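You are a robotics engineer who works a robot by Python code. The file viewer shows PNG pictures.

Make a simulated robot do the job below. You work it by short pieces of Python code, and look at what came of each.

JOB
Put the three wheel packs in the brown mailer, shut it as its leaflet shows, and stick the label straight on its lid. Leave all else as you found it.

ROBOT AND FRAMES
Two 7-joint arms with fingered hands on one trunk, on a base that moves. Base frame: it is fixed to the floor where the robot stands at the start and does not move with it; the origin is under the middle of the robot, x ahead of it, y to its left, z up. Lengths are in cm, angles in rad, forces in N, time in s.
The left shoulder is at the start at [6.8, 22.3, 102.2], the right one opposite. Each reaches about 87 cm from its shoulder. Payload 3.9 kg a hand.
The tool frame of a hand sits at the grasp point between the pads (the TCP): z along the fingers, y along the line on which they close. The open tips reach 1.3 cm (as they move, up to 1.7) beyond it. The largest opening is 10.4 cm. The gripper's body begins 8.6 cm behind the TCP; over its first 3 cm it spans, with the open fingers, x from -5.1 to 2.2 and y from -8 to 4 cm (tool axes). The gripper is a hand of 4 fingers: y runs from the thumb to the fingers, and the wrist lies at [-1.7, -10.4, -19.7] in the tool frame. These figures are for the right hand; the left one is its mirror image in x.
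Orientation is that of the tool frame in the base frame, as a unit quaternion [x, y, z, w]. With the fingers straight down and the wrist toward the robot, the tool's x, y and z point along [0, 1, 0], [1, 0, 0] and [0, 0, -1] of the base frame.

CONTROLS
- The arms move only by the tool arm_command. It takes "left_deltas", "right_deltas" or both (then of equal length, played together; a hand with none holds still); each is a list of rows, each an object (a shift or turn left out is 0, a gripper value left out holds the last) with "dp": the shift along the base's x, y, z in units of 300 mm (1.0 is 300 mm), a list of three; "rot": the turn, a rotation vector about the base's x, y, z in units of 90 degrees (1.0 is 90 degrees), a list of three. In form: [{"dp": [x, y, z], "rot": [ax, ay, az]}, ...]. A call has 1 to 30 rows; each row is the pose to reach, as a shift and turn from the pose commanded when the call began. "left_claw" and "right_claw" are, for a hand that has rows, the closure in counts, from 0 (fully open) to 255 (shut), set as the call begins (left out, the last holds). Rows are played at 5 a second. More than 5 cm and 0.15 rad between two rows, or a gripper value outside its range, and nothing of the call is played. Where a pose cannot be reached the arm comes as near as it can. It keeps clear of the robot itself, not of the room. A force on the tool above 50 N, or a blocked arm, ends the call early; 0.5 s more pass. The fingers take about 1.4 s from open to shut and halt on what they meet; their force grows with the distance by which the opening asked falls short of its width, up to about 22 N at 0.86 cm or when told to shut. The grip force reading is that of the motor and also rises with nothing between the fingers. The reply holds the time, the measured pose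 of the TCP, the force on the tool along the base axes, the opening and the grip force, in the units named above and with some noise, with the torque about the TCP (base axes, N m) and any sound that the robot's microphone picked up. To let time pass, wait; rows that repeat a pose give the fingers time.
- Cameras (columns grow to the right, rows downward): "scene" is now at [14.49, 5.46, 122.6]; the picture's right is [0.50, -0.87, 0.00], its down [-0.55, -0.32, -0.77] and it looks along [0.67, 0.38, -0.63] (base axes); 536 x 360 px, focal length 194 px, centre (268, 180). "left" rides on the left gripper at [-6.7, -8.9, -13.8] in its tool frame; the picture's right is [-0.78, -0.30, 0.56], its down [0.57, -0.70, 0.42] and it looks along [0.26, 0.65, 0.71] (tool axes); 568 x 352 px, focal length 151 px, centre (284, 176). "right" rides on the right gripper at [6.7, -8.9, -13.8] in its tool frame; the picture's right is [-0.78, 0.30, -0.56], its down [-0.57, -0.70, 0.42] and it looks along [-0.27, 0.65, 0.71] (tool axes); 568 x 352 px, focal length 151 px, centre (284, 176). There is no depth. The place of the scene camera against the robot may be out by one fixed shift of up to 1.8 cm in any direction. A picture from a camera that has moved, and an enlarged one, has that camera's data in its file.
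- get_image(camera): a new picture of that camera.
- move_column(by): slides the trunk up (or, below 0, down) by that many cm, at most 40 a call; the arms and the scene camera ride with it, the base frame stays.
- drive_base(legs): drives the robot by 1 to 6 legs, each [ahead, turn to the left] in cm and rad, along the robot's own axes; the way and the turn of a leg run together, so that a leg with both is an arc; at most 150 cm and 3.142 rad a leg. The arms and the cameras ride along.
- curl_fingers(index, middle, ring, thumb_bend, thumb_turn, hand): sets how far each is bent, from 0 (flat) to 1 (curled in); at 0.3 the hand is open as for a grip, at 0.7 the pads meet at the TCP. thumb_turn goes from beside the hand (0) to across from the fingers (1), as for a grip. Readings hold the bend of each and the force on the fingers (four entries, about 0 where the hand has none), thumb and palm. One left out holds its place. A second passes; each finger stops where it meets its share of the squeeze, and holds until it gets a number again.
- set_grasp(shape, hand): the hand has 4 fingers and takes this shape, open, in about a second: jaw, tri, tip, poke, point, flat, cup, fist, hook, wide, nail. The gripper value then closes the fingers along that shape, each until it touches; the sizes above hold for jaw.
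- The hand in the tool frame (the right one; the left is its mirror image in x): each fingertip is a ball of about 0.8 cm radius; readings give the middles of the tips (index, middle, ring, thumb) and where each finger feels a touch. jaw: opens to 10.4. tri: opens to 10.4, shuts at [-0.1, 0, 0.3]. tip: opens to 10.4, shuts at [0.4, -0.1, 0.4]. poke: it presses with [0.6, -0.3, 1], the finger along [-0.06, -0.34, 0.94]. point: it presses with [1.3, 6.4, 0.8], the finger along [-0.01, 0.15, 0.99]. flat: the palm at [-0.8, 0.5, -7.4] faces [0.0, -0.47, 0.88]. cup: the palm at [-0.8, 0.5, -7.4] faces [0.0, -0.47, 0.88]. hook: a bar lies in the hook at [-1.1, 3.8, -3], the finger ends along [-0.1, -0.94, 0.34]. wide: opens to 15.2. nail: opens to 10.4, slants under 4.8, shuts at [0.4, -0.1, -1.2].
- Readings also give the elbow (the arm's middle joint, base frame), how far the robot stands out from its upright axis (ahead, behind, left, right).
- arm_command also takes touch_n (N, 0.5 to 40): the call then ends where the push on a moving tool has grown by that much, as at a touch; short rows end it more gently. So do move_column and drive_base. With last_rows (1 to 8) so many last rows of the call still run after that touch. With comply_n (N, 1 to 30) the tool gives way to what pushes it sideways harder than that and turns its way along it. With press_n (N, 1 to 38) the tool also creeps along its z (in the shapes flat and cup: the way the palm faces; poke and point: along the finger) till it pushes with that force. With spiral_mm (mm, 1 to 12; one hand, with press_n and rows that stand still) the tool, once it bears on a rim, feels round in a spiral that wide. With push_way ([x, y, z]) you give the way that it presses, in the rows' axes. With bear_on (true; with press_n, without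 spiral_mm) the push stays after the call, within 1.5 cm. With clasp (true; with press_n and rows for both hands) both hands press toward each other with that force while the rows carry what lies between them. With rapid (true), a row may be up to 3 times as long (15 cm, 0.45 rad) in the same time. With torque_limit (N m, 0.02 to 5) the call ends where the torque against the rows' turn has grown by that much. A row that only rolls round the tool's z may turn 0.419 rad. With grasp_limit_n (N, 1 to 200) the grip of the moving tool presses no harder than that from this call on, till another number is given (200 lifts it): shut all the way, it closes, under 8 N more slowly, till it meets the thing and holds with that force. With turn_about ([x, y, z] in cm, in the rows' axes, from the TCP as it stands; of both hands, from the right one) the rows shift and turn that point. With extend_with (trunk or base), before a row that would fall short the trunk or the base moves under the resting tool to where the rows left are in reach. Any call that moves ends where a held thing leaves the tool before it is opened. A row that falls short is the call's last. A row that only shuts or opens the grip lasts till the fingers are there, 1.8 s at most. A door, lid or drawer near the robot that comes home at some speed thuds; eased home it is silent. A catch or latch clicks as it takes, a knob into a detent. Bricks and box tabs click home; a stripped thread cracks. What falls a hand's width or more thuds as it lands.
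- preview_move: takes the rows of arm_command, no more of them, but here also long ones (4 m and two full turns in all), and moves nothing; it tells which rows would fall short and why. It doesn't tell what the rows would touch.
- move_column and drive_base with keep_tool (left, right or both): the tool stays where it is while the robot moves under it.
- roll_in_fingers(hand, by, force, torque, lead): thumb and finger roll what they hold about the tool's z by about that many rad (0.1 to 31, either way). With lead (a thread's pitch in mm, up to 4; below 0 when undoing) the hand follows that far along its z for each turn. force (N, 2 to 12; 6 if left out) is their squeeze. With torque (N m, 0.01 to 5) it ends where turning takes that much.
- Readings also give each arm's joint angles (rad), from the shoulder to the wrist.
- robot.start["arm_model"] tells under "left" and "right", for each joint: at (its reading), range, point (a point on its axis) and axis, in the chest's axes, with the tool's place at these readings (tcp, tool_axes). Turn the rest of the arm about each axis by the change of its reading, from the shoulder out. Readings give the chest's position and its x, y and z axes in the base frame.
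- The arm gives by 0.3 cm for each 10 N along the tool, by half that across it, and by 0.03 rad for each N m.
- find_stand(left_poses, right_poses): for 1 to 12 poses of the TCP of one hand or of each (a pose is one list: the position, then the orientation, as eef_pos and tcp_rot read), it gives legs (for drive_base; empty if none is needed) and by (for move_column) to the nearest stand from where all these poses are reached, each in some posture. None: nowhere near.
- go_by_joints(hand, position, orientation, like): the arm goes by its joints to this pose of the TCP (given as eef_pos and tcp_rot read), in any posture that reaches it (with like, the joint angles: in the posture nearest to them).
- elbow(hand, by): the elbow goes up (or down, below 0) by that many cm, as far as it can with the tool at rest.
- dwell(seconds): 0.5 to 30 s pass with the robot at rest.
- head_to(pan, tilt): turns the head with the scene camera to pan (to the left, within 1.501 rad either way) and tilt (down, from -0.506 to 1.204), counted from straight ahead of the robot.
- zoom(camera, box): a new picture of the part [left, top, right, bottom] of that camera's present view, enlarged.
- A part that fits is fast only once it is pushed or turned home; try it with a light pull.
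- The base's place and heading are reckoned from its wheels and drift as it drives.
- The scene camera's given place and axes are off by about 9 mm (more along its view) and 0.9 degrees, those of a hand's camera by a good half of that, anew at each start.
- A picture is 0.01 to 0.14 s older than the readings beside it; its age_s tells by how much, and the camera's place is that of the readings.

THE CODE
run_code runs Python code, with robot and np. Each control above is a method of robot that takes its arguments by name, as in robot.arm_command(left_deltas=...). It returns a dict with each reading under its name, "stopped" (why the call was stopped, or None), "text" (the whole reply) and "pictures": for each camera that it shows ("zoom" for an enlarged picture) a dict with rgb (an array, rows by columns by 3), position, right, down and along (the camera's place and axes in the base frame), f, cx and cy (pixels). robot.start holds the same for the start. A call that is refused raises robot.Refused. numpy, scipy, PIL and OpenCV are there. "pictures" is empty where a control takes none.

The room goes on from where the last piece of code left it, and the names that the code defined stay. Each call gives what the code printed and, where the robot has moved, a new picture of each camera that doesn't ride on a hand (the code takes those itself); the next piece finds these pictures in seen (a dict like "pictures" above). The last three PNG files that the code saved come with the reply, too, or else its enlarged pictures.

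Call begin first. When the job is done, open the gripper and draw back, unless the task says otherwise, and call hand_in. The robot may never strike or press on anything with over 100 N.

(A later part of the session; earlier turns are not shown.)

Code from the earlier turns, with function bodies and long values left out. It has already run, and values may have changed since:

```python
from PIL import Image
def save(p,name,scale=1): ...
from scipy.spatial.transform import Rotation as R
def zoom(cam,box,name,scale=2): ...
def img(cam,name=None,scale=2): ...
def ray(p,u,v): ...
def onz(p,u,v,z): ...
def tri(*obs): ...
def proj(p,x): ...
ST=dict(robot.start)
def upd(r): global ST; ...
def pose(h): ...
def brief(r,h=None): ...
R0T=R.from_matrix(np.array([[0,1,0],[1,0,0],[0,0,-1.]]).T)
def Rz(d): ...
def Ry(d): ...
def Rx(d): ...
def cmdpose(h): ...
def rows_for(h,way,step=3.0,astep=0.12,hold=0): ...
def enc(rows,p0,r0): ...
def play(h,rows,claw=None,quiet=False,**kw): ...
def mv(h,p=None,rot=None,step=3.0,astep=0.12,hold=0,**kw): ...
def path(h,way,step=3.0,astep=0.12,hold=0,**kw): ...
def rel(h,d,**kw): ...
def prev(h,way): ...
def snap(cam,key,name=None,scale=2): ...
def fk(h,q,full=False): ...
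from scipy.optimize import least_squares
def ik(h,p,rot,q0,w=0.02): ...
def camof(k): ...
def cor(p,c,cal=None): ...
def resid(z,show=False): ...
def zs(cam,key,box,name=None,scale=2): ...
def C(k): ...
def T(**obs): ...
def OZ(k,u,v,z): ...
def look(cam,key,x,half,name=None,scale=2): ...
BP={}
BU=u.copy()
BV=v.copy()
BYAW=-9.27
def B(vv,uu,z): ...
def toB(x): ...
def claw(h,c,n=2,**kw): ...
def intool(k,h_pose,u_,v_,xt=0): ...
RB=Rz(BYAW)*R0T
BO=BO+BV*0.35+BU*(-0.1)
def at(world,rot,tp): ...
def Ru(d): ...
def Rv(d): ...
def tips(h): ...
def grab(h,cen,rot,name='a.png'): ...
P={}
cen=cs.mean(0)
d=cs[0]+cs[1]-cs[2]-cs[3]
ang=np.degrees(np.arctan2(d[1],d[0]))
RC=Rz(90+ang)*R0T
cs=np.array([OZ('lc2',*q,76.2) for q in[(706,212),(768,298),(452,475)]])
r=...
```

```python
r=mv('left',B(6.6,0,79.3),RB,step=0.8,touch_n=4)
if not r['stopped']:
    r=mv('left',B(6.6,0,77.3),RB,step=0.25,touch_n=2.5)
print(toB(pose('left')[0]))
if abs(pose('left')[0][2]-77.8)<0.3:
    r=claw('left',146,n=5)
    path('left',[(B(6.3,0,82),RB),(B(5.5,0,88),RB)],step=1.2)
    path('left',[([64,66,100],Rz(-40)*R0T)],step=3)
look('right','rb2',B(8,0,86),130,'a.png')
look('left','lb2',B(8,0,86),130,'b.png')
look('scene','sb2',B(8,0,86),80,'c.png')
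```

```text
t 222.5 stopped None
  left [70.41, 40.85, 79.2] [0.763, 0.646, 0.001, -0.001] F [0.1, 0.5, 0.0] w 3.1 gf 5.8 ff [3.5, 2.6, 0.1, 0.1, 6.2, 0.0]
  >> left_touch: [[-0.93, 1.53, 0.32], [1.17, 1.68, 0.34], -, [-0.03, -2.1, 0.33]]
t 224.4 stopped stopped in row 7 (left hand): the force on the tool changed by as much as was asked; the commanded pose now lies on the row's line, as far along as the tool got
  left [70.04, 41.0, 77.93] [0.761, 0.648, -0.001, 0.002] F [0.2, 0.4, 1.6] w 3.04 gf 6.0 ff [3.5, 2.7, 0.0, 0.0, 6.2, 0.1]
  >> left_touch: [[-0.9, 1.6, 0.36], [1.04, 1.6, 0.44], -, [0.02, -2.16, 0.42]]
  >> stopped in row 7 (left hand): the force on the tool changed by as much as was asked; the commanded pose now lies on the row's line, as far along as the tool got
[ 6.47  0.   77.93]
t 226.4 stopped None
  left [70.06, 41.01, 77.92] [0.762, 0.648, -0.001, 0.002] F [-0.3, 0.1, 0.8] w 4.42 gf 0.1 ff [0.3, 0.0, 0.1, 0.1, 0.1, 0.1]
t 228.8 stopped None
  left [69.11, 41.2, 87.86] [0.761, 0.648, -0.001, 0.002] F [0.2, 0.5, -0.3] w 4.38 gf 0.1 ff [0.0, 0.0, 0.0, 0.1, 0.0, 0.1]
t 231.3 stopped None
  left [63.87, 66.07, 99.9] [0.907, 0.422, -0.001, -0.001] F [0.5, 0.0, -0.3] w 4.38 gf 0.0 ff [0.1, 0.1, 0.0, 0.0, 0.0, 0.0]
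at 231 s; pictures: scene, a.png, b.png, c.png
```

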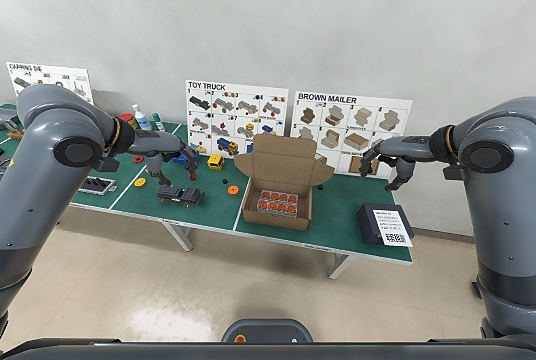

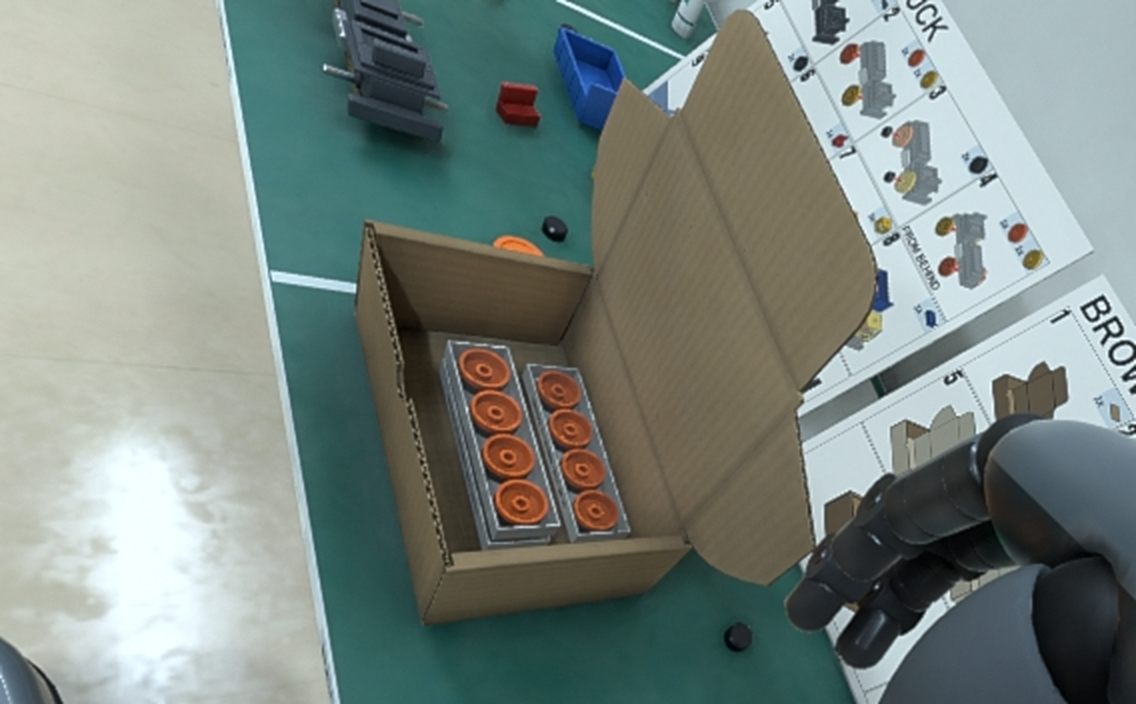

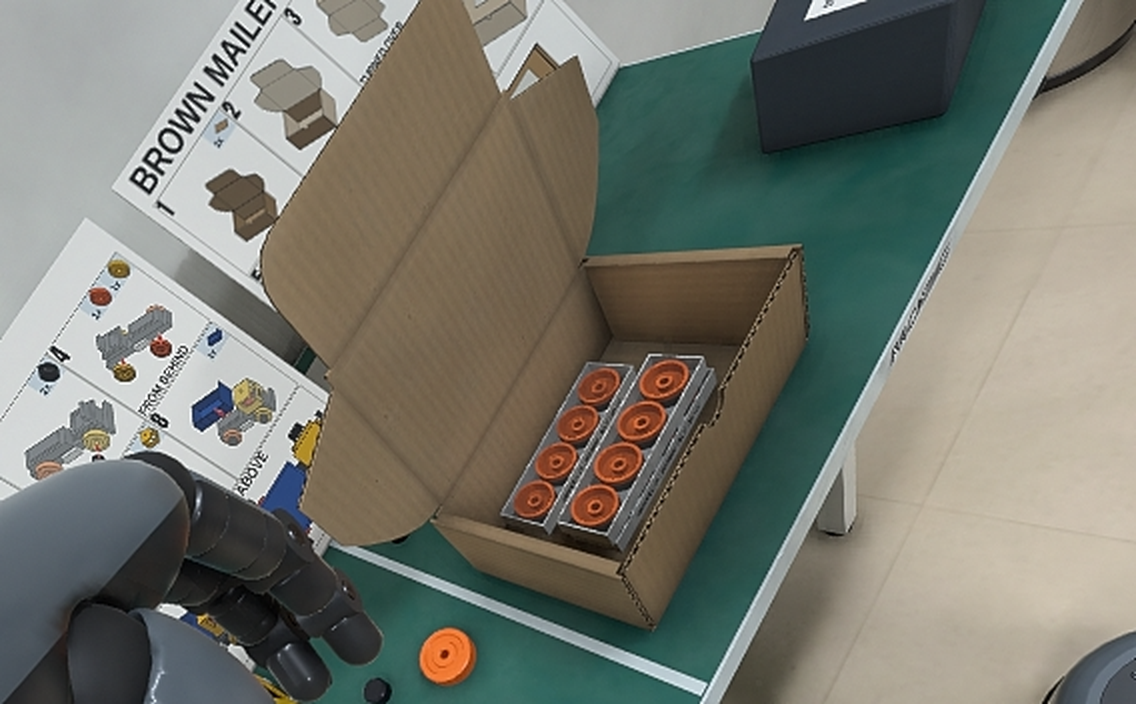

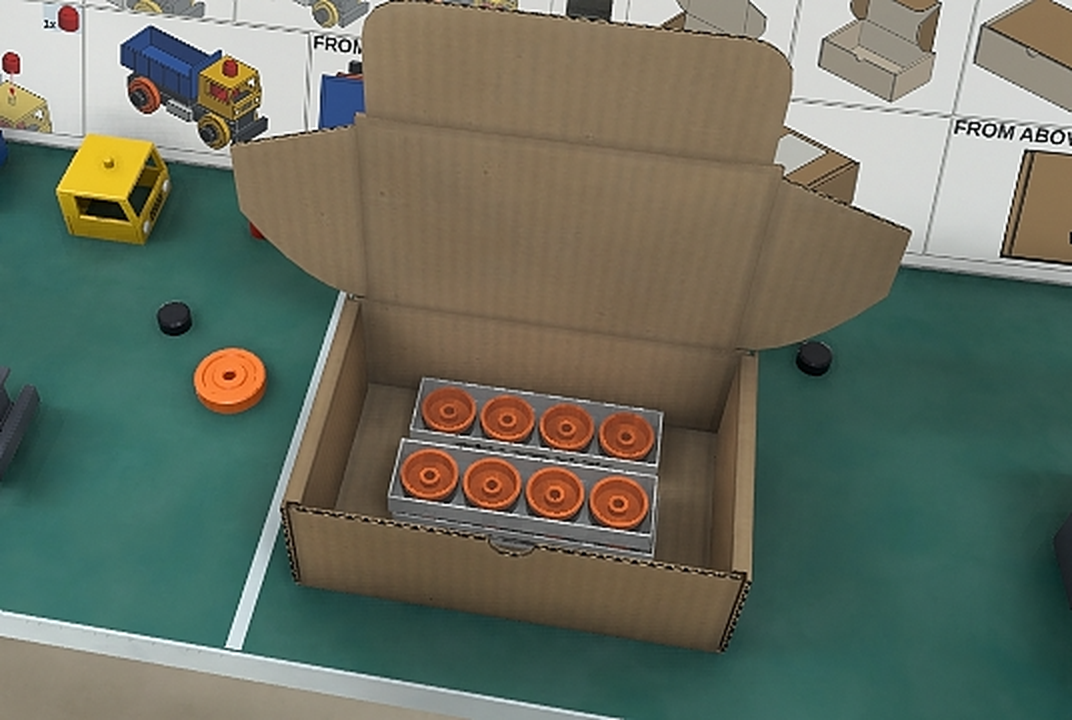

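```python
Q={
'FLt':dict(rb2=(364,221),lb2=(618,572),sb2=(281,504)),
'FRt':dict(rb2=(444,572),lb2=(803,246),sb2=(751,575)),
'FLb':dict(rb2=(357,317),lb2=(652,630),sb2=(297,585)),
'FRb':dict(rb2=(425,626),lb2=(808,339),sb2=(723,652)),
'BRt':dict(rb2=(690,547),lb2=(587,255),sb2=(758,355)),
'lidTL':dict(rb2=(678,109),lb2=(333,371),sb2=(364,115)),
'lidTR':dict(rb2=(799,391),lb2=(503,91),sb2=(776,165)),
'wingLtip':dict(rb2=(625,79),lb2=(299,507),sb2=(232,145)),
'wingRtip':dict(rb2=(813,552),lb2=(577,56),sb2=(910,231)),
}
for n,o in Q.items():
    x,e=T(**o); BP[n]=x; print(n,toB(x),e)
print('flap top',toB(onz(C('sb2'),290,8,100)))
o_,d_=ray(C('sb2'),580/2,17/2); t_=(13.25-(o_-BO)@BV)/(d_@BV); print(toB(o_+t_*d_))
zs('scene','z6',[318,122,372,160],'a.png')
zs('scene','z8',[335,125,400,182],'b.png')
```

```text
FLt [ 0.14 10.8  82.69] [0.23 0.29 0.11]
FRt [  0.33 -10.93  82.43] [0.2  0.06 0.16]
FLb [ 0.29 10.83 74.86] [0.11 0.21 0.11]
FRb [  0.46 -10.88  74.98] [0.06 0.1  0.05]
BRt [ 13.68 -10.84  82.51] [0.02 0.18 0.19]
lidTL [13.25  9.45 95.55] [0.07 0.06 0.1 ]
lidTR [13.49 -9.19 95.61] [0.05 0.1  0.14]
wingLtip [13.38 16.1  92.52] [0.06 0.12 0.08]
wingRtip [ 13.78 -15.98  92.34] [0.08 0.11 0.07]
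flap top [ 16.43   0.15 100.  ]
[ 13.25  -0.06 102.27]
at 231 s; pictures: a.png, b.png
```

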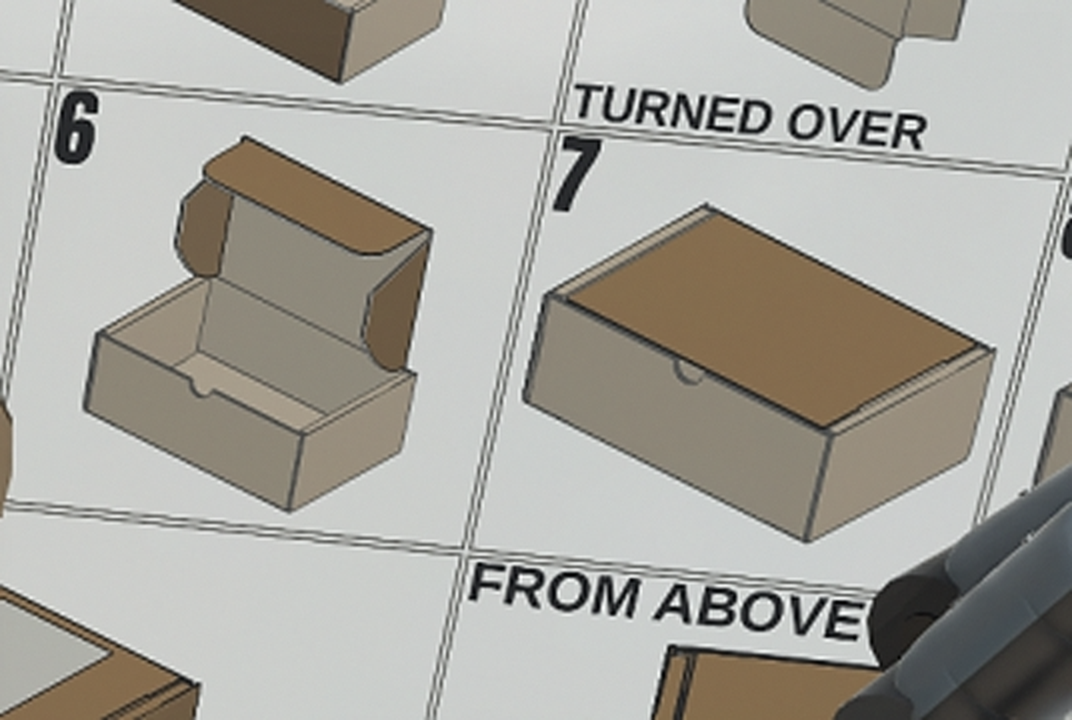

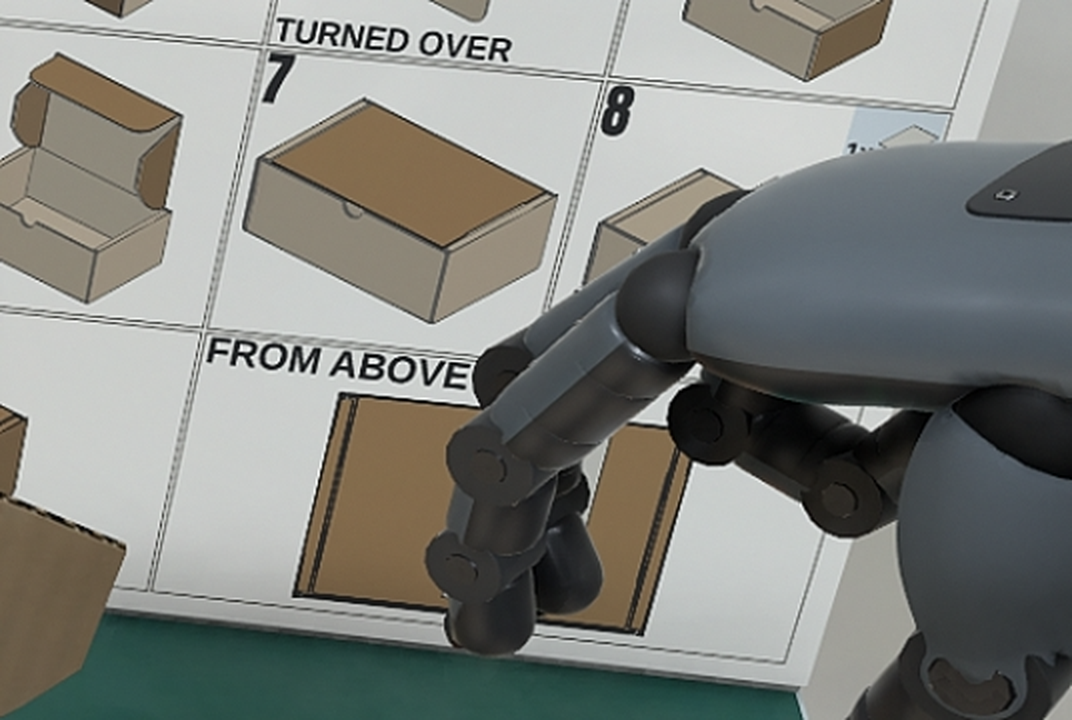

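```python
def setbox(o,yaw):
    global BO,BU,BV,BYAW,RB
    BO=np.array([o[0],o[1],0.]); BYAW=yaw; a=np.radians(yaw); BV=np.array([np.cos(a),np.sin(a),0]); BU=np.array([-np.sin(a),np.cos(a),0]); RB=Rz(BYAW)*R0T
setbox(B(0.3,-0.03,0),-8.7)
for n in Q: print(n,toB(BP[n]))
def dirB(d): return BV*d[0]+BU*d[1]+np.array([0,0,d[2]])
def frame(zd,yd):
    z=dirB(zd); z/=np.linalg.norm(z); y=dirB(yd); y-=z*(y@z); y/=np.linalg.norm(y)
    return R.from_matrix(np.array([np.cross(y,z),y,z]).T)
c35,s35=np.cos(np.radians(35)),np.sin(np.radians(35))
RWR=frame([0,c35,-s35],[1,0,0]); RWL=frame([0,-c35,-s35],[1,0,0])
r=upd(robot.set_grasp(shape='point',hand='right')); print(r['right_fingertips'])
r=upd(robot.set_grasp(shape='jaw',hand='left'))
TPr=np.array([1.3,6.3,0.0])
prev('right',[(at(B(15.5,-21,94),RWR,TPr),RWR),(at(B(14.8,-14,89.7),RWR,TPr),RWR),(at(B(8.7,-10.5,89.7),RWR,TPr),RWR),(at(B(10,-6,89.7),RWR,TPr),RWR)])
prev('left',[(B(13.2,3,108),RB),(B(13.2,3,97),RB)])
```

```text
FLt [-0.05 10.84 82.69]
FRt [ -0.08 -10.9   82.43]
FLb [ 0.1  10.86 74.86]
FRb [  0.05 -10.85  74.98]
BRt [ 13.27 -10.94  82.51]
lidTL [13.05  9.35 95.55]
lidTR [13.1  -9.29 95.61]
wingLtip [13.24 16.   92.52]
wingRtip [ 13.33 -16.08  92.34]
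[[1.3, 6.49, -0.03], [-1.01, -0.81, -5.03], [-2.99, -0.95, -5.78], [1.97, 3.2, -2.64]]
every row is in reach
right fingertips at the last pose, as now bent (base frame): [[72.9, 34.7, 89.7], [65.1, 29.8, 90.9], [64.5, 28.4, 89.7], [69.3, 33.4, 91.7]]
every row is in reach
left fingertips at the last pose, as now bent (base frame): [[83.0, 40.8, 97.0], [83.5, 43.1, 96.9], [83.3, 45.4, 97.1], [71.6, 43.8, 97.2]]
at 234 s; pictures: scene
```

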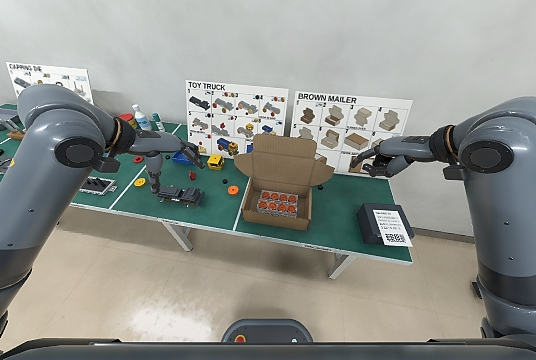

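```python
r=upd(robot.curl_fingers(hand='right',index=0.28,middle=1,ring=1,thumb_bend=0.3,thumb_turn=1)); r=upd(robot.dwell(seconds=1)); print(r['right_fingertips'],r['right_bend'])
path('left',[([68,58,108],RB),(B(13.15,3,107),RB)],step=3,claw=150)
r=mv('left',B(13.15,3,97.0),RB,step=1.0,touch_n=3)
TPr=np.array(ST['right_fingertips'][0])
path('right',[(at(B(13,-26,100),RWR,TPr),RWR),(at(B(15.3,-21,94),RWR,TPr),RWR)],step=3)
look('right','rb2',B(13,-6,92),150,'a.png')
look('left','lb2',B(13,0,96),150,'b.png')
```

```text
[[1.21, 5.73, 0.29], [-1.13, -0.73, -5.55], [-3.07, -1.03, -6.15], [0.48, -1.95, 0.5]] [0.33, 1.0, 1.0, 0.66, 0.98]
t 239.1 stopped None
  left [77.52, 42.7, 107.36] [0.758, 0.652, -0.001, 0.001] F [0.3, 0.2, -0.7] w 4.14 gf 0.1 ff [0.1, 0.0, 0.0, 0.0, 0.1, 0.1]
t 243.7 stopped None
  left [77.39, 42.88, 96.99] [0.758, 0.653, 0.002, -0.001] F [-0.6, 0.2, 0.5] w 4.14 gf 0.1 ff [0.1, 0.0, 0.0, 0.1, 0.1, 0.0]
t 247.0 stopped None
  right [70.26, 18.96, 93.21] [0.673, 0.579, 0.349, -0.299] F [-0.4, 0.3, -0.3] w 10.23 gf 0.1 ff [0.0, 0.0, 0.0, 0.1, 0.1, 0.1]
at 247 s; pictures: scene, a.png, b.png
```

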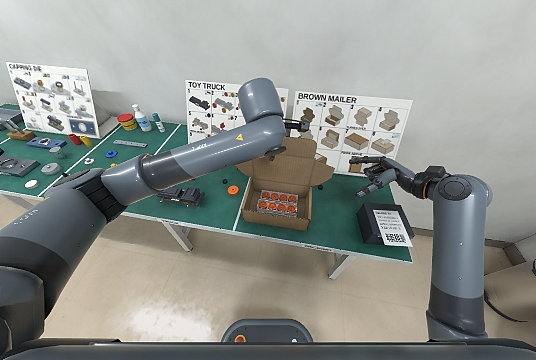

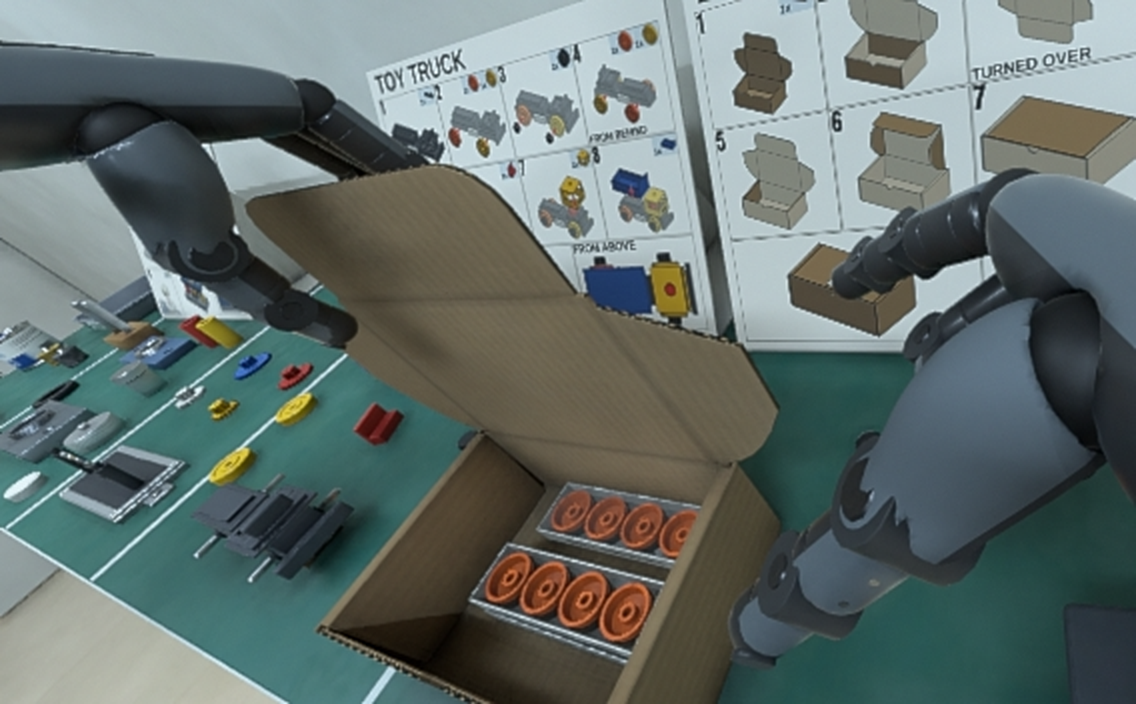

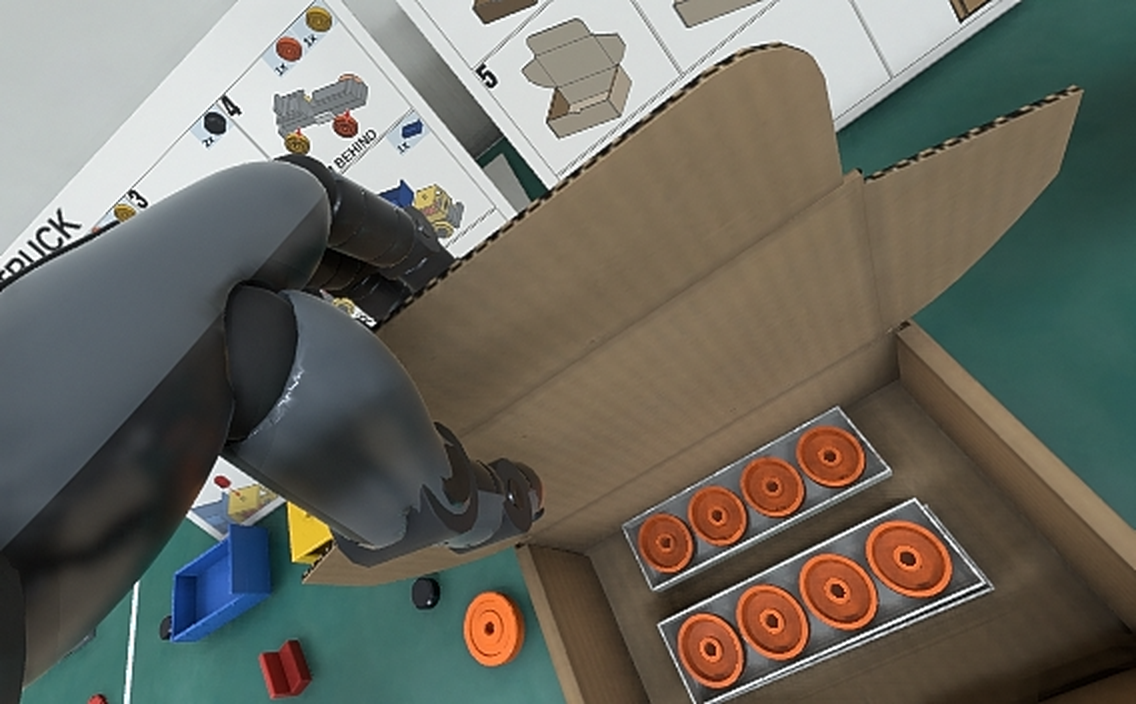

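```python
r=mv('left',B(13.15,3,96.4),RB,step=0.4,touch_n=3)
r=claw('left',255,n=10,grasp_limit_n=6); print(ST['left_fingertips'])
TPr=np.array(ST['right_fingertips'][0]); print(ST['right_fingertips'])
r=path('right',[(at(B(15.3,-17,91.3),RWR,TPr),RWR),(at(B(15.0,-13.8,89.7),RWR,TPr),RWR)],step=1,touch_n=3)
print(tips('right'))
look('right','rb2',B(13,-6,92),150,'a.png')
look('left','lb2',B(13,-4,92),150,'b.png')
```

```text
t 247.9 stopped None
  left [77.33, 43.05, 96.49] [0.758, 0.652, -0.001, 0.002] F [-0.1, 0.1, -0.4] w 4.14 gf 0.1 ff [0.1, 0.0, 0.0, 0.0, 0.0, 0.1]
t 251.4 stopped None
  left [77.35, 43.05, 96.46] [0.758, 0.652, -0.001, 0.002] F [-0.3, -0.4, -0.4] w 0.07 gf 6.4 ff [2.8, 1.3, 1.4, 0.0, 5.6, 0.1]
  >> left_touch: [[-0.81, 0.17, 0.25], [1.11, -0.05, 0.4], [2.96, -0.06, 0.11], [-0.04, -0.25, 0.32]]
[[-0.72, 0.82, 0.31], [1.1, 0.69, 0.44], [3.01, 0.53, 0.08], [-0.04, -0.78, 0.29]]
[[1.21, 5.73, 0.29], [-1.13, -0.73, -5.55], [-3.07, -1.03, -6.15], [-0.05, -5.98, 0.17]]
t 254.5 stopped stopped in row 7 (right hand): the force on the tool changed by as much as was asked; the commanded pose now lies on the row's line, as far along as the tool got
  right [70.48, 23.44, 90.16] [0.672, 0.578, 0.351, -0.303] F [-0.2, -1.2, -0.5] w 10.54 gf 0.1 ff [0.3, 0.0, 0.1, 0.0, 0.0, 0.1]
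  >> left_touch: [[-0.8, 0.29, 0.33], [1.0, -0.06, 0.37], [2.82, -0.18, 0.06], [0.04, -0.24, 0.27]]
  >> stopped in row 7 (right hand): the force on the tool changed by as much as was asked; the commanded pose now lies on the row's line, as far along as the tool got
[[ 15.28 -16.55  90.99]
 [  8.55 -22.53  92.4 ]
 [  8.25 -24.12  91.15]
 [  3.29 -17.22  90.03]]
at 255 s; pictures: scene, a.png, b.png
```

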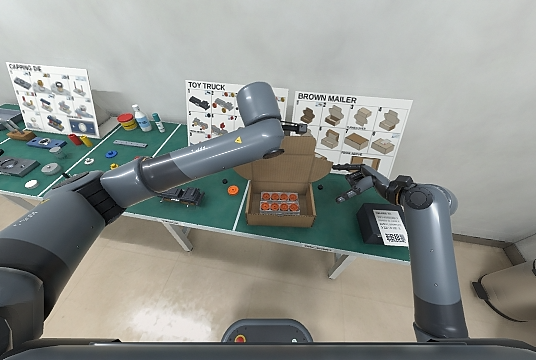

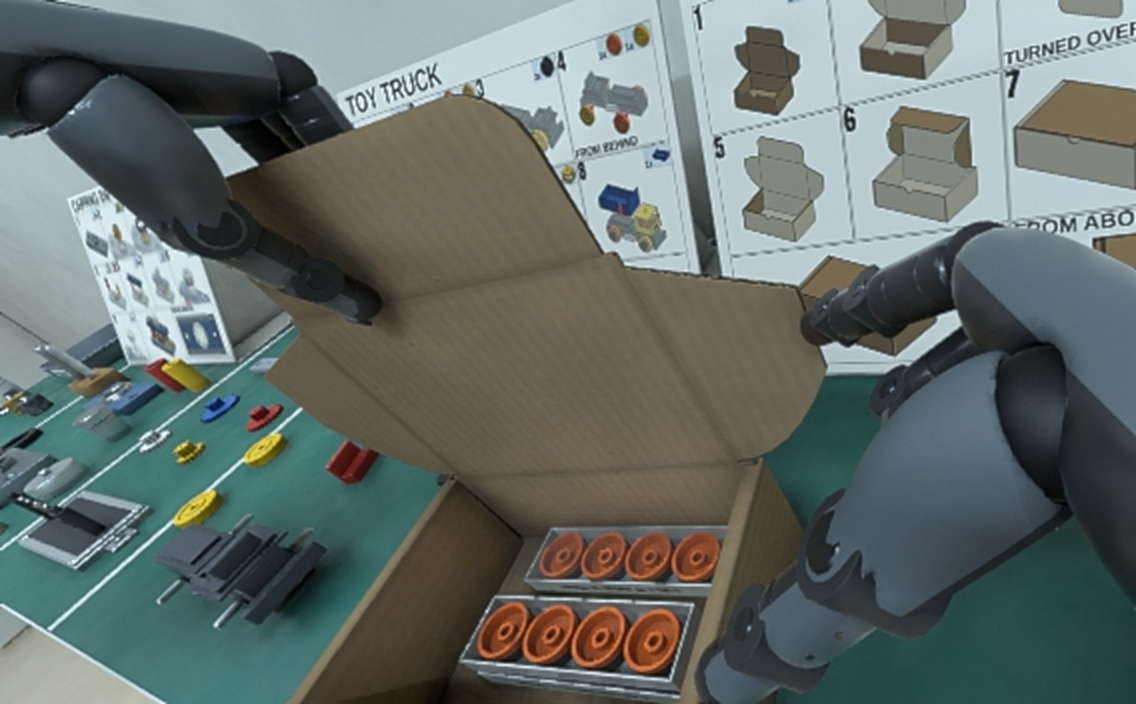

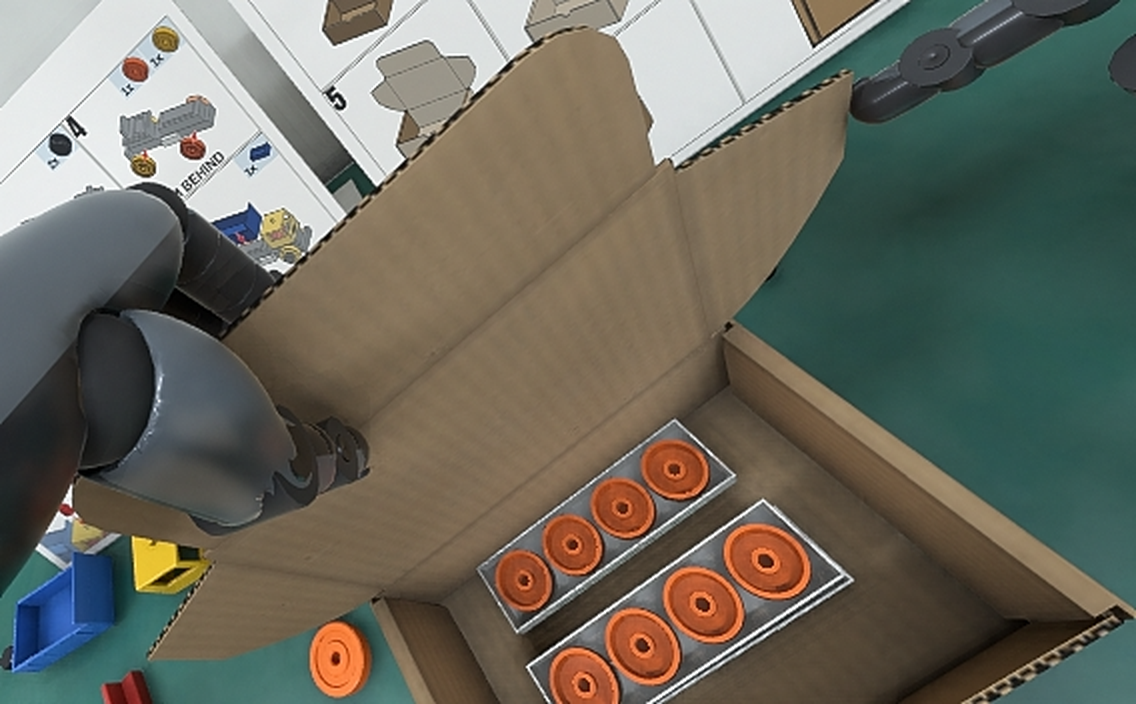

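```python
rel('right',dirB([0.3,-2.5,1.0]),step=1)
import cv2
MB={'FLt':(0,10.87,82.55),'FRt':(0,-10.87,82.55),'FLb':(0.05,10.87,74.95),'FRb':(0.05,-10.87,74.95),'BLt':(13.3,10.9,82.5),'BRt':(13.3,-10.9,82.5),'BLb':(13.3,10.9,74.95),'BRb':(13.3,-10.9,74.95)}
def fitbox(obs,apply=True):
    def f(z):
        a=np.radians(z[2]); V=np.array([np.cos(a),np.sin(a),0]);U=np.array([-np.sin(a),np.cos(a),0]); out=[]
        for k,n,(u_,v_) in obs:
            m=MB[n]; x=np.array([z[0],z[1],m[2]])+V*m[0]+U*m[1]; o,d=ray(C(k),u_/2,v_/2); out+=list(np.cross(x-o,d))
        return np.array(out)
    s=least_squares(f,[BO[0],BO[1],BYAW]); print('box',s.x.round(2),'res',np.linalg.norm(s.fun.reshape(-1,3),axis=1).round(2))
    if apply: setbox(s.x[:2],s.x[2])
def wire(k,name,lid=90,wl=0,wr=0,fl=0,extra=()):
    p=C(k); im=np.array(Image.fromarray(p['rgb']).resize((p['rgb'].shape[1]*2,p['rgb'].shape[0]*2),Image.LANCZOS))
    def L(a,b,c=(0,255,255)):
        cv2.line(im,tuple((proj(p,B(*a))*2*16).astype(int).tolist()),tuple((proj(p,B(*b))*2*16).astype(int).tolist()),c,1,cv2.LINE_AA,4)
    for a,b in[('FLt','FRt'),('FRt','BRt'),('BRt','BLt'),('BLt','FLt'),('FLt','FLb'),('FRt','FRb'),('FLb','FRb'),('FRb','BRb'),('FLb','BLb')]: L(MB[a],MB[b])
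    for poly in lidpolys(lid,wl,wr,fl):
        for i in range(len(poly)): L(poly[i],poly[(i+1)%len(poly)],(255,0,255))
    for x in extra: cv2.circle(im,tuple((proj(p,B(*x))*2).astype(int).tolist()),4,(255,0,0),1)
    Image.fromarray(im).save(name)
HV,HZ,LL,FLN=13.15,82.55,13.0,6.65
def lidpt(lid,s,uu,n=0):
    a=np.radians(lid); e=np.array([-np.cos(a),0,np.sin(a)]); nn=np.array([-np.sin(a),0,-np.cos(a)])
    return np.array([HV,uu,HZ])+e*s+nn*n
def wingpt(lid,w,side,s,r_,out=0):
    a=np.radians(w); return lidpt(lid,s,side*(9.5+r_*np.cos(a)+out*np.sin(a)),r_*np.sin(a)-out*np.cos(a))
def flappt(lid,f,r_,uu,out=0):
    a=np.radians(f); return lidpt(lid,LL+r_*np.cos(a)+out*np.sin(a),uu,r_*np.sin(a)-out*np.cos(a))
def lidpolys(lid,wl,wr,fl):
    W=[(0.15,0),(12.5,0),(9.85,6.55),(5.9,6.55),(3.3,4.9),(1.4,2.9)]
    return [[lidpt(lid,0,-9.5),lidpt(lid,LL,-9.5),lidpt(lid,LL,9.5),lidpt(lid,0,9.5)],
      [wingpt(lid,wl,1,*q) for q in W],[wingpt(lid,wr,-1,*q) for q in W],
      [flappt(lid,fl,*q) for q in[(0,-9.3),(FLN-1.8,-9.3),(FLN,-7.5),(FLN,7.5),(FLN-1.8,9.3),(0,9.3)]]]
zs('scene','sb2',[228,150,348,240],'a.png')
```

```text
t 255.5 stopped None
  right [70.36, 21.09, 90.94] [0.671, 0.578, 0.351, -0.303] F [0.4, 0.8, 1.5] w 10.78 gf 0.1 ff [0.0, 0.0, 0.1, 0.0, 0.0, 0.0]
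  >> left_touch: [[-0.76, 0.27, 0.28], [0.98, -0.04, 0.39], [2.91, -0.26, 0.11], [-0.17, -0.24, 0.32]]
at 256 s; pictures: scene, a.png
```

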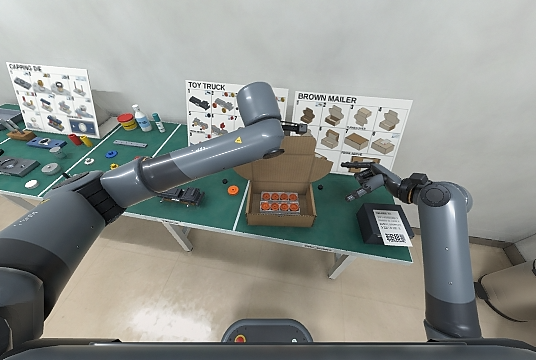

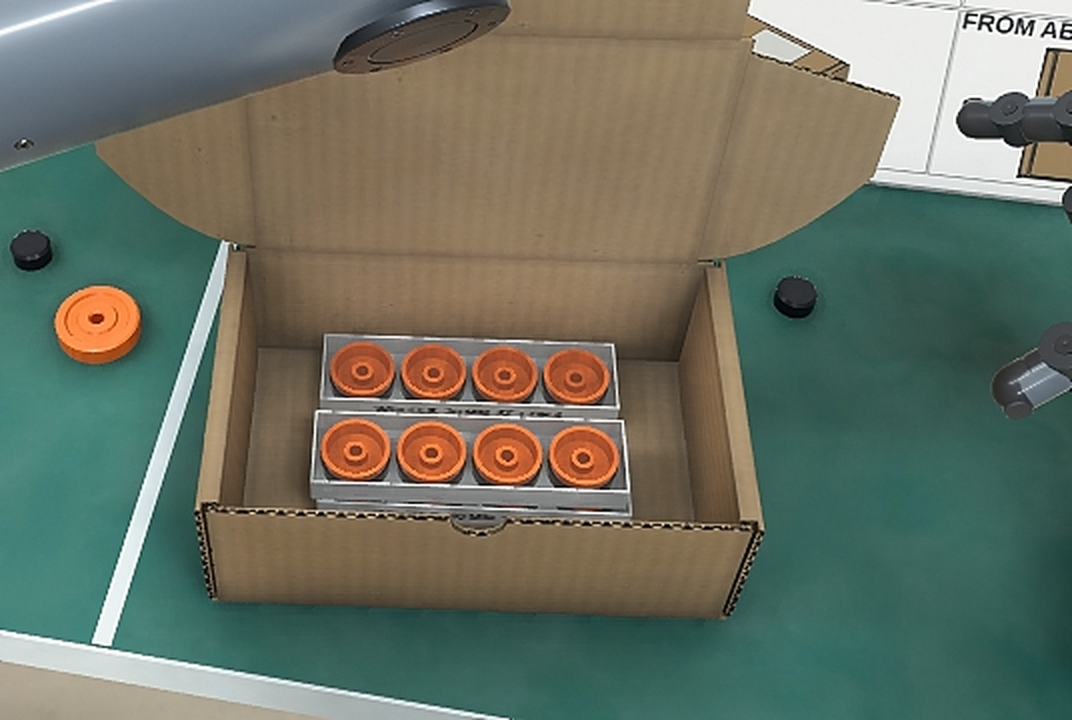

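```python
fitbox([('sb2','FLt',(196,505)),('sb2','FRt',(765,524)),('sb2','FLb',(214,601)),('sb2','FRb',(727,619)),('sb2','BRt',(723,263)),('sb2','BLt',(229,249))])
RWR=frame([0,c35,-s35],[1,0,0])
print(toB(pose('left')[0]))
TPr=np.array(ST['right_fingertips'][0])
r=path('right',[(at(B(15.3,-18,91.5),RWR,TPr),RWR),(at(B(15.0,-13.8,89.7),RWR,TPr),RWR)],step=1,touch_n=3)
print(tips('right'))
def sweep(h,side,rot,tp,a0,a1,rad=4.4,s=7.15,lid=90,da=6,off=0.98,**kw):
    way=[(at(B(*wingpt(lid,a,side,s,rad,off)),rot,tp),rot) for a in np.linspace(a0,a1,int(abs(a1-a0)/da)+1)]
    return path(h,way,step=1,**kw)
if not r['stopped']:
    r=sweep('right',-1,RWR,TPr,0,45,touch_n=6,hold=3); print(tips('right'))
look('left','lb2',B(13,-4,92),150,'b.png')
zs('scene','sb2',[228,130,348,240]); wire('sb2','a.png',wr=45)
```

```text
box [63.82 40.24 -0.73] res [0.13 0.09 0.08 0.05 0.07 0.08]
[13.45  3.05 96.39]
t 258.8 stopped None
  right [72.42, 25.22, 88.93] [0.633, 0.622, 0.328, -0.323] F [1.1, -0.3, 0.2] w 10.73 gf 0.7 ff [0.6, 0.0, 0.1, 0.0, 0.0, 0.1]
  >> left_touch: [[-0.74, 0.27, 0.23], [1.04, 0.06, 0.34], [2.83, -0.18, 0.1], [0.09, -0.18, 0.14]]
  >> right_touch: [[1.44, 4.41, -2.36], -, -, -]
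[[ 15.06 -13.96  89.86]
 [  8.04 -20.1   91.2 ]
 [  7.74 -21.7   89.96]
 [  2.82 -14.78  88.8 ]]
t 261.7 stopped None
  right [68.23, 26.09, 88.84] [0.634, 0.621, 0.328, -0.324] F [2.2, -0.6, 0.7] w 10.05 gf 0.7 ff [1.3, 0.0, 0.0, 0.0, 0.0, 0.0]
  >> left_touch: [[-0.7, -0.13, 0.31], [1.2, 0.01, 0.31], [3.08, 0.1, 0.06], [-0.07, -0.39, 0.44]]
  >> right_touch: [[1.35, 4.03, -1.22], -, -, -]
[[ 10.11 -13.14  89.59]
 [  3.84 -19.28  91.11]
 [  3.53 -20.89  89.87]
 [ -1.39 -13.95  88.72]]
at 262 s; pictures: scene, b.png, a.png
```

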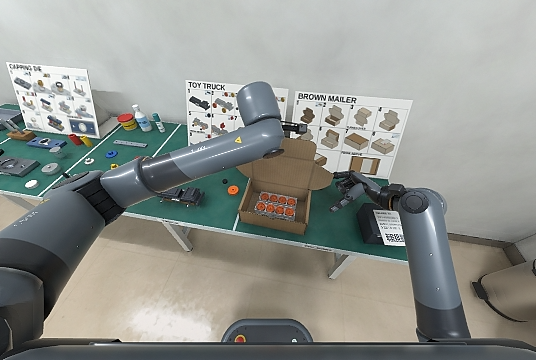

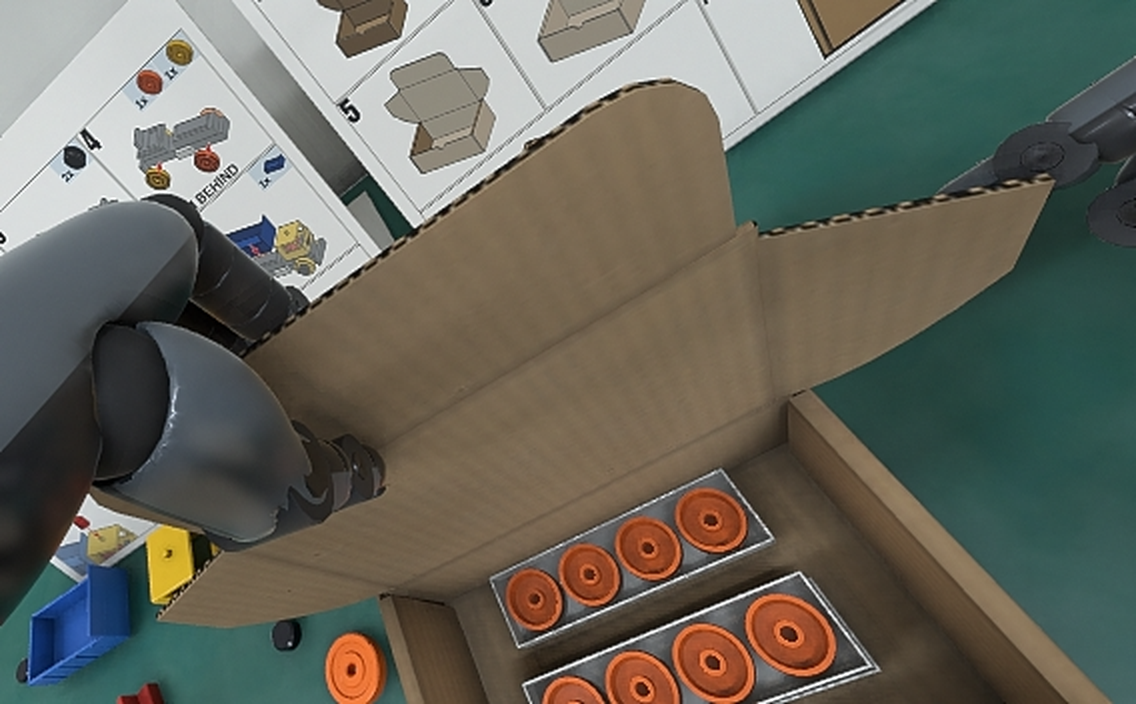

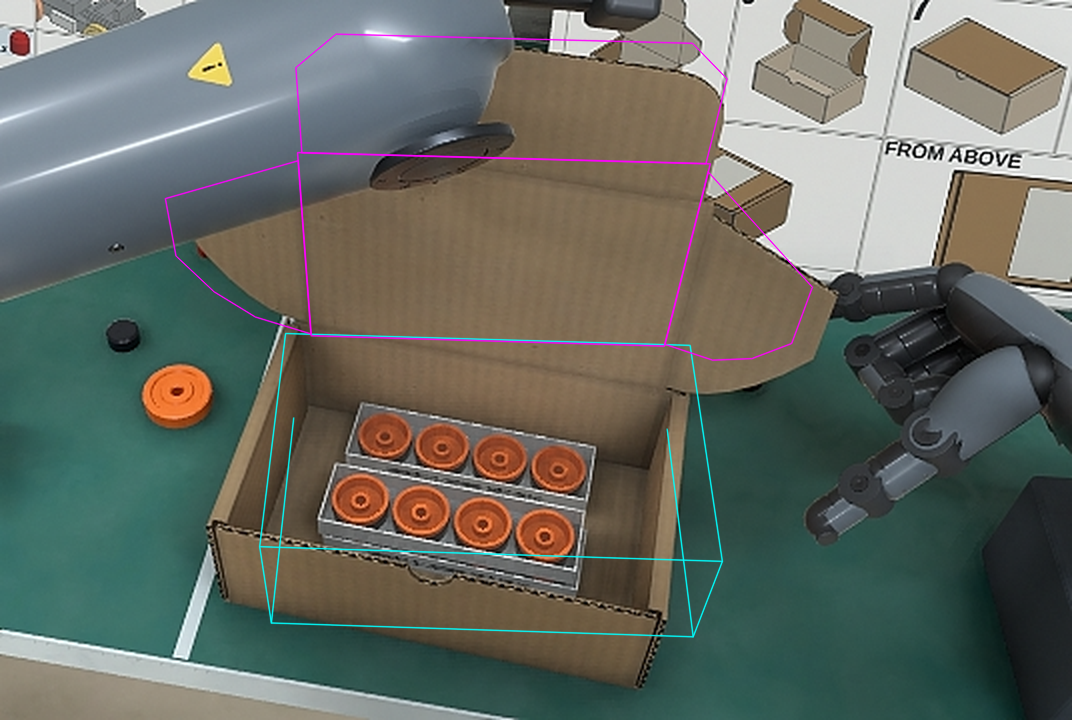

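```python
rel('right',dirB([2.5,-1,0]),step=0.7); rel('right',dirB([1,-6,3]),step=1.5)
r=claw('left',170,n=5)
zs('scene','sb2',[228,130,348,240],'a.png')
look('left','lb2',B(13,-4,92),150,'b.png')
```

```text
t 263.0 stopped None
  right [70.81, 25.12, 88.79] [0.632, 0.622, 0.328, -0.324] F [0.2, -0.4, 0.4] w 10.06 gf 0.0 ff [0.0, 0.0, 0.0, 0.0, 0.0, 0.0]
  >> left_touch: [[-0.73, 0.12, 0.24], [1.08, -0.03, 0.3], [2.99, 0.01, 0.08], [0.0, -0.25, 0.36]]
t 264.5 stopped None
  right [71.85, 19.22, 92.01] [0.633, 0.622, 0.329, -0.324] F [-0.1, 0.5, 0.4] w 9.6 gf 0.1 ff [0.0, 0.1, 0.1, 0.0, 0.0, 0.1]
  >> left_touch: [[-0.79, 0.1, 0.36], [1.05, -0.03, 0.32], [2.97, -0.02, 0.12], [0.01, -0.27, 0.46]]
t 267.2 stopped None
  left [77.29, 43.11, 96.41] [0.758, 0.652, -0.001, 0.002] F [-0.6, -0.1, -0.4] w 3.29 gf 0.0 ff [0.0, 0.0, 0.0, 0.0, 0.0, 0.0]
at 267 s; pictures: scene, a.png, b.png
```

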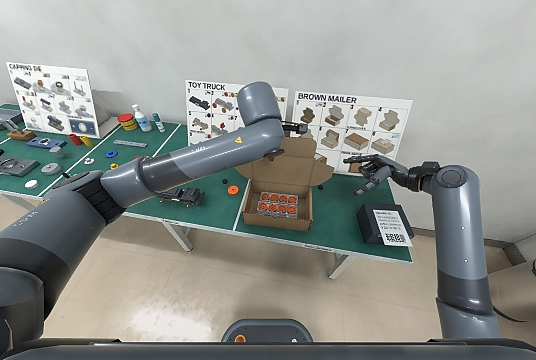

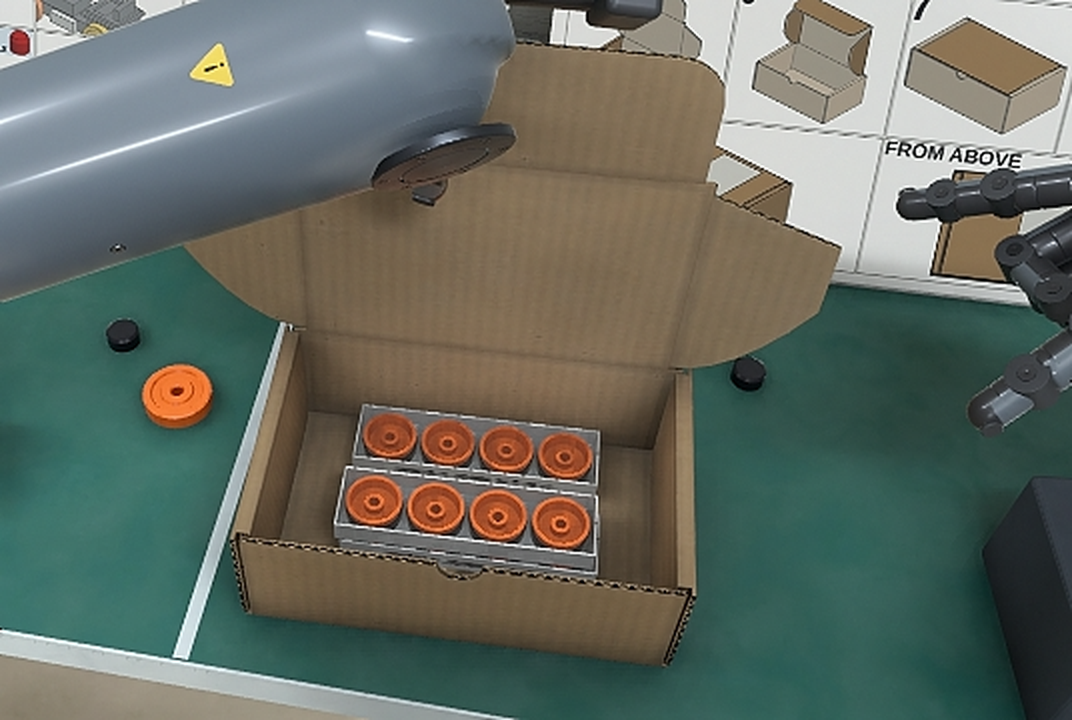

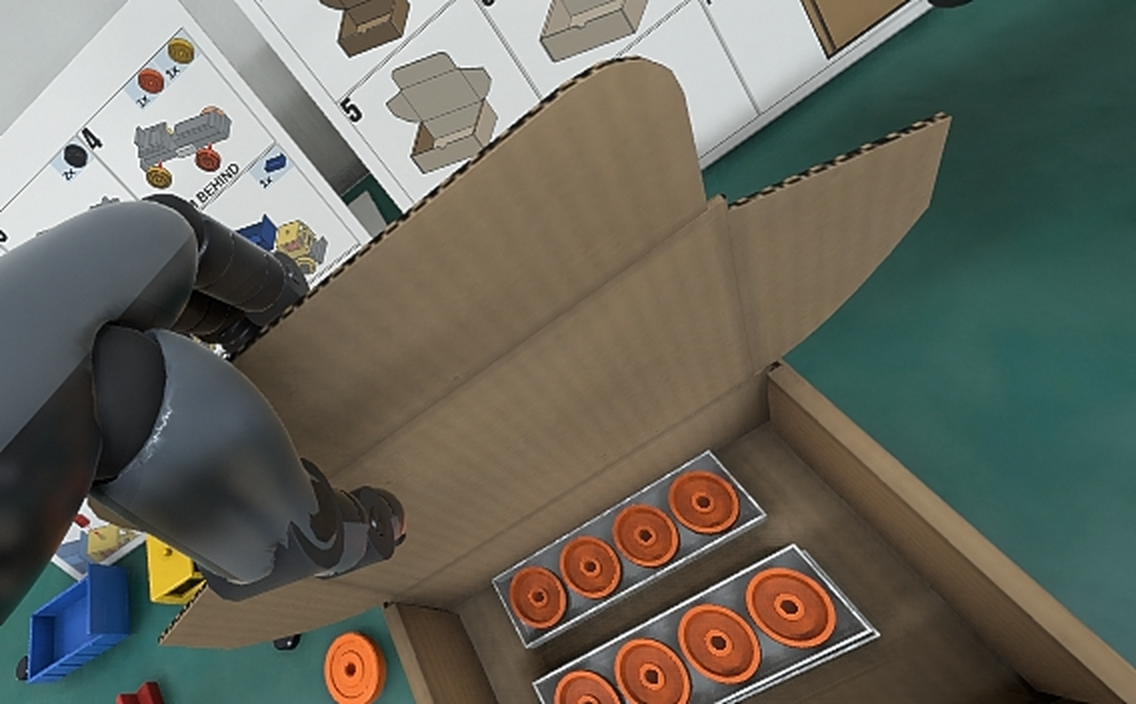

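```python
fitbox([('sb2','FLt',(232,535)),('sb2','FRt',(697,591)),('sb2','FLb',(246,613)),('sb2','FRb',(667,666)),('sb2','BRt',(691,372)),('sb2','BLt',(283,330))])
r=mv('left',B(13.2,-3.5,96.4),RB,step=1,grasp_limit_n=14)
r=upd(robot.curl_fingers(hand='left',index=0.8,middle=0.8,ring=0.5,thumb_bend=0.8)); r=upd(robot.dwell(seconds=1)); brief(r,'left'); print(r['left_fingertips'])
p,r_=pose('left'); r=play('left',[(p,r_)]*8,press_n=7,bear_on=True); print(r['left_fingertips'])
zs('scene','sb2',[228,130,348,240]); wire('sb2','a.png')
look('left','lb2',B(13,-4,92),150,'b.png')
```

```text
box [63.19 41.66 -6.35] res [0.11 0.1  0.06 0.04 0.1  0.16]
t 269.1 stopped None
  left [75.82, 36.65, 96.27] [0.746, 0.666, 0.003, -0.001] F [-0.5, -0.8, -0.1] w 3.29 gf 0.0 ff [0.1, 0.0, 0.1, 0.1, 0.0, 0.0]
t 271.5 stopped None
  left [75.85, 36.56, 96.33] [0.745, 0.667, 0.001, -0.001] F [1.0, 0.2, 1.2] w 0.01 gf 11.8 ff [8.0, 4.4, 0.0, 0.1, 12.4, 0.0]
  >> left_touch: [[-0.93, 0.82, 0.17], [1.1, 0.61, -0.13], -, [-0.34, 0.51, -0.07]]
[[-0.78, 1.4, 0.25], [1.13, 1.19, -0.14], [3.18, 3.44, 0.14], [-0.51, -0.07, -0.07]]
t 273.6 stopped None
  left [75.7, 36.6, 96.19] [0.745, 0.667, 0.001, 0.003] F [-0.2, -0.5, 6.7] w 0.0 gf 14.3 ff [9.1, 5.5, 0.0, 0.0, 14.5, 0.0]
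  >> left_touch: [[-0.93, 0.97, 0.22], [0.98, 0.64, -0.09], -, [-0.41, 0.44, -0.11]]
[[-0.78, 1.4, 0.25], [1.13, 1.19, -0.14], [3.18, 3.44, 0.14], [-0.51, -0.07, -0.07]]
at 274 s; pictures: scene, a.png, b.png
```

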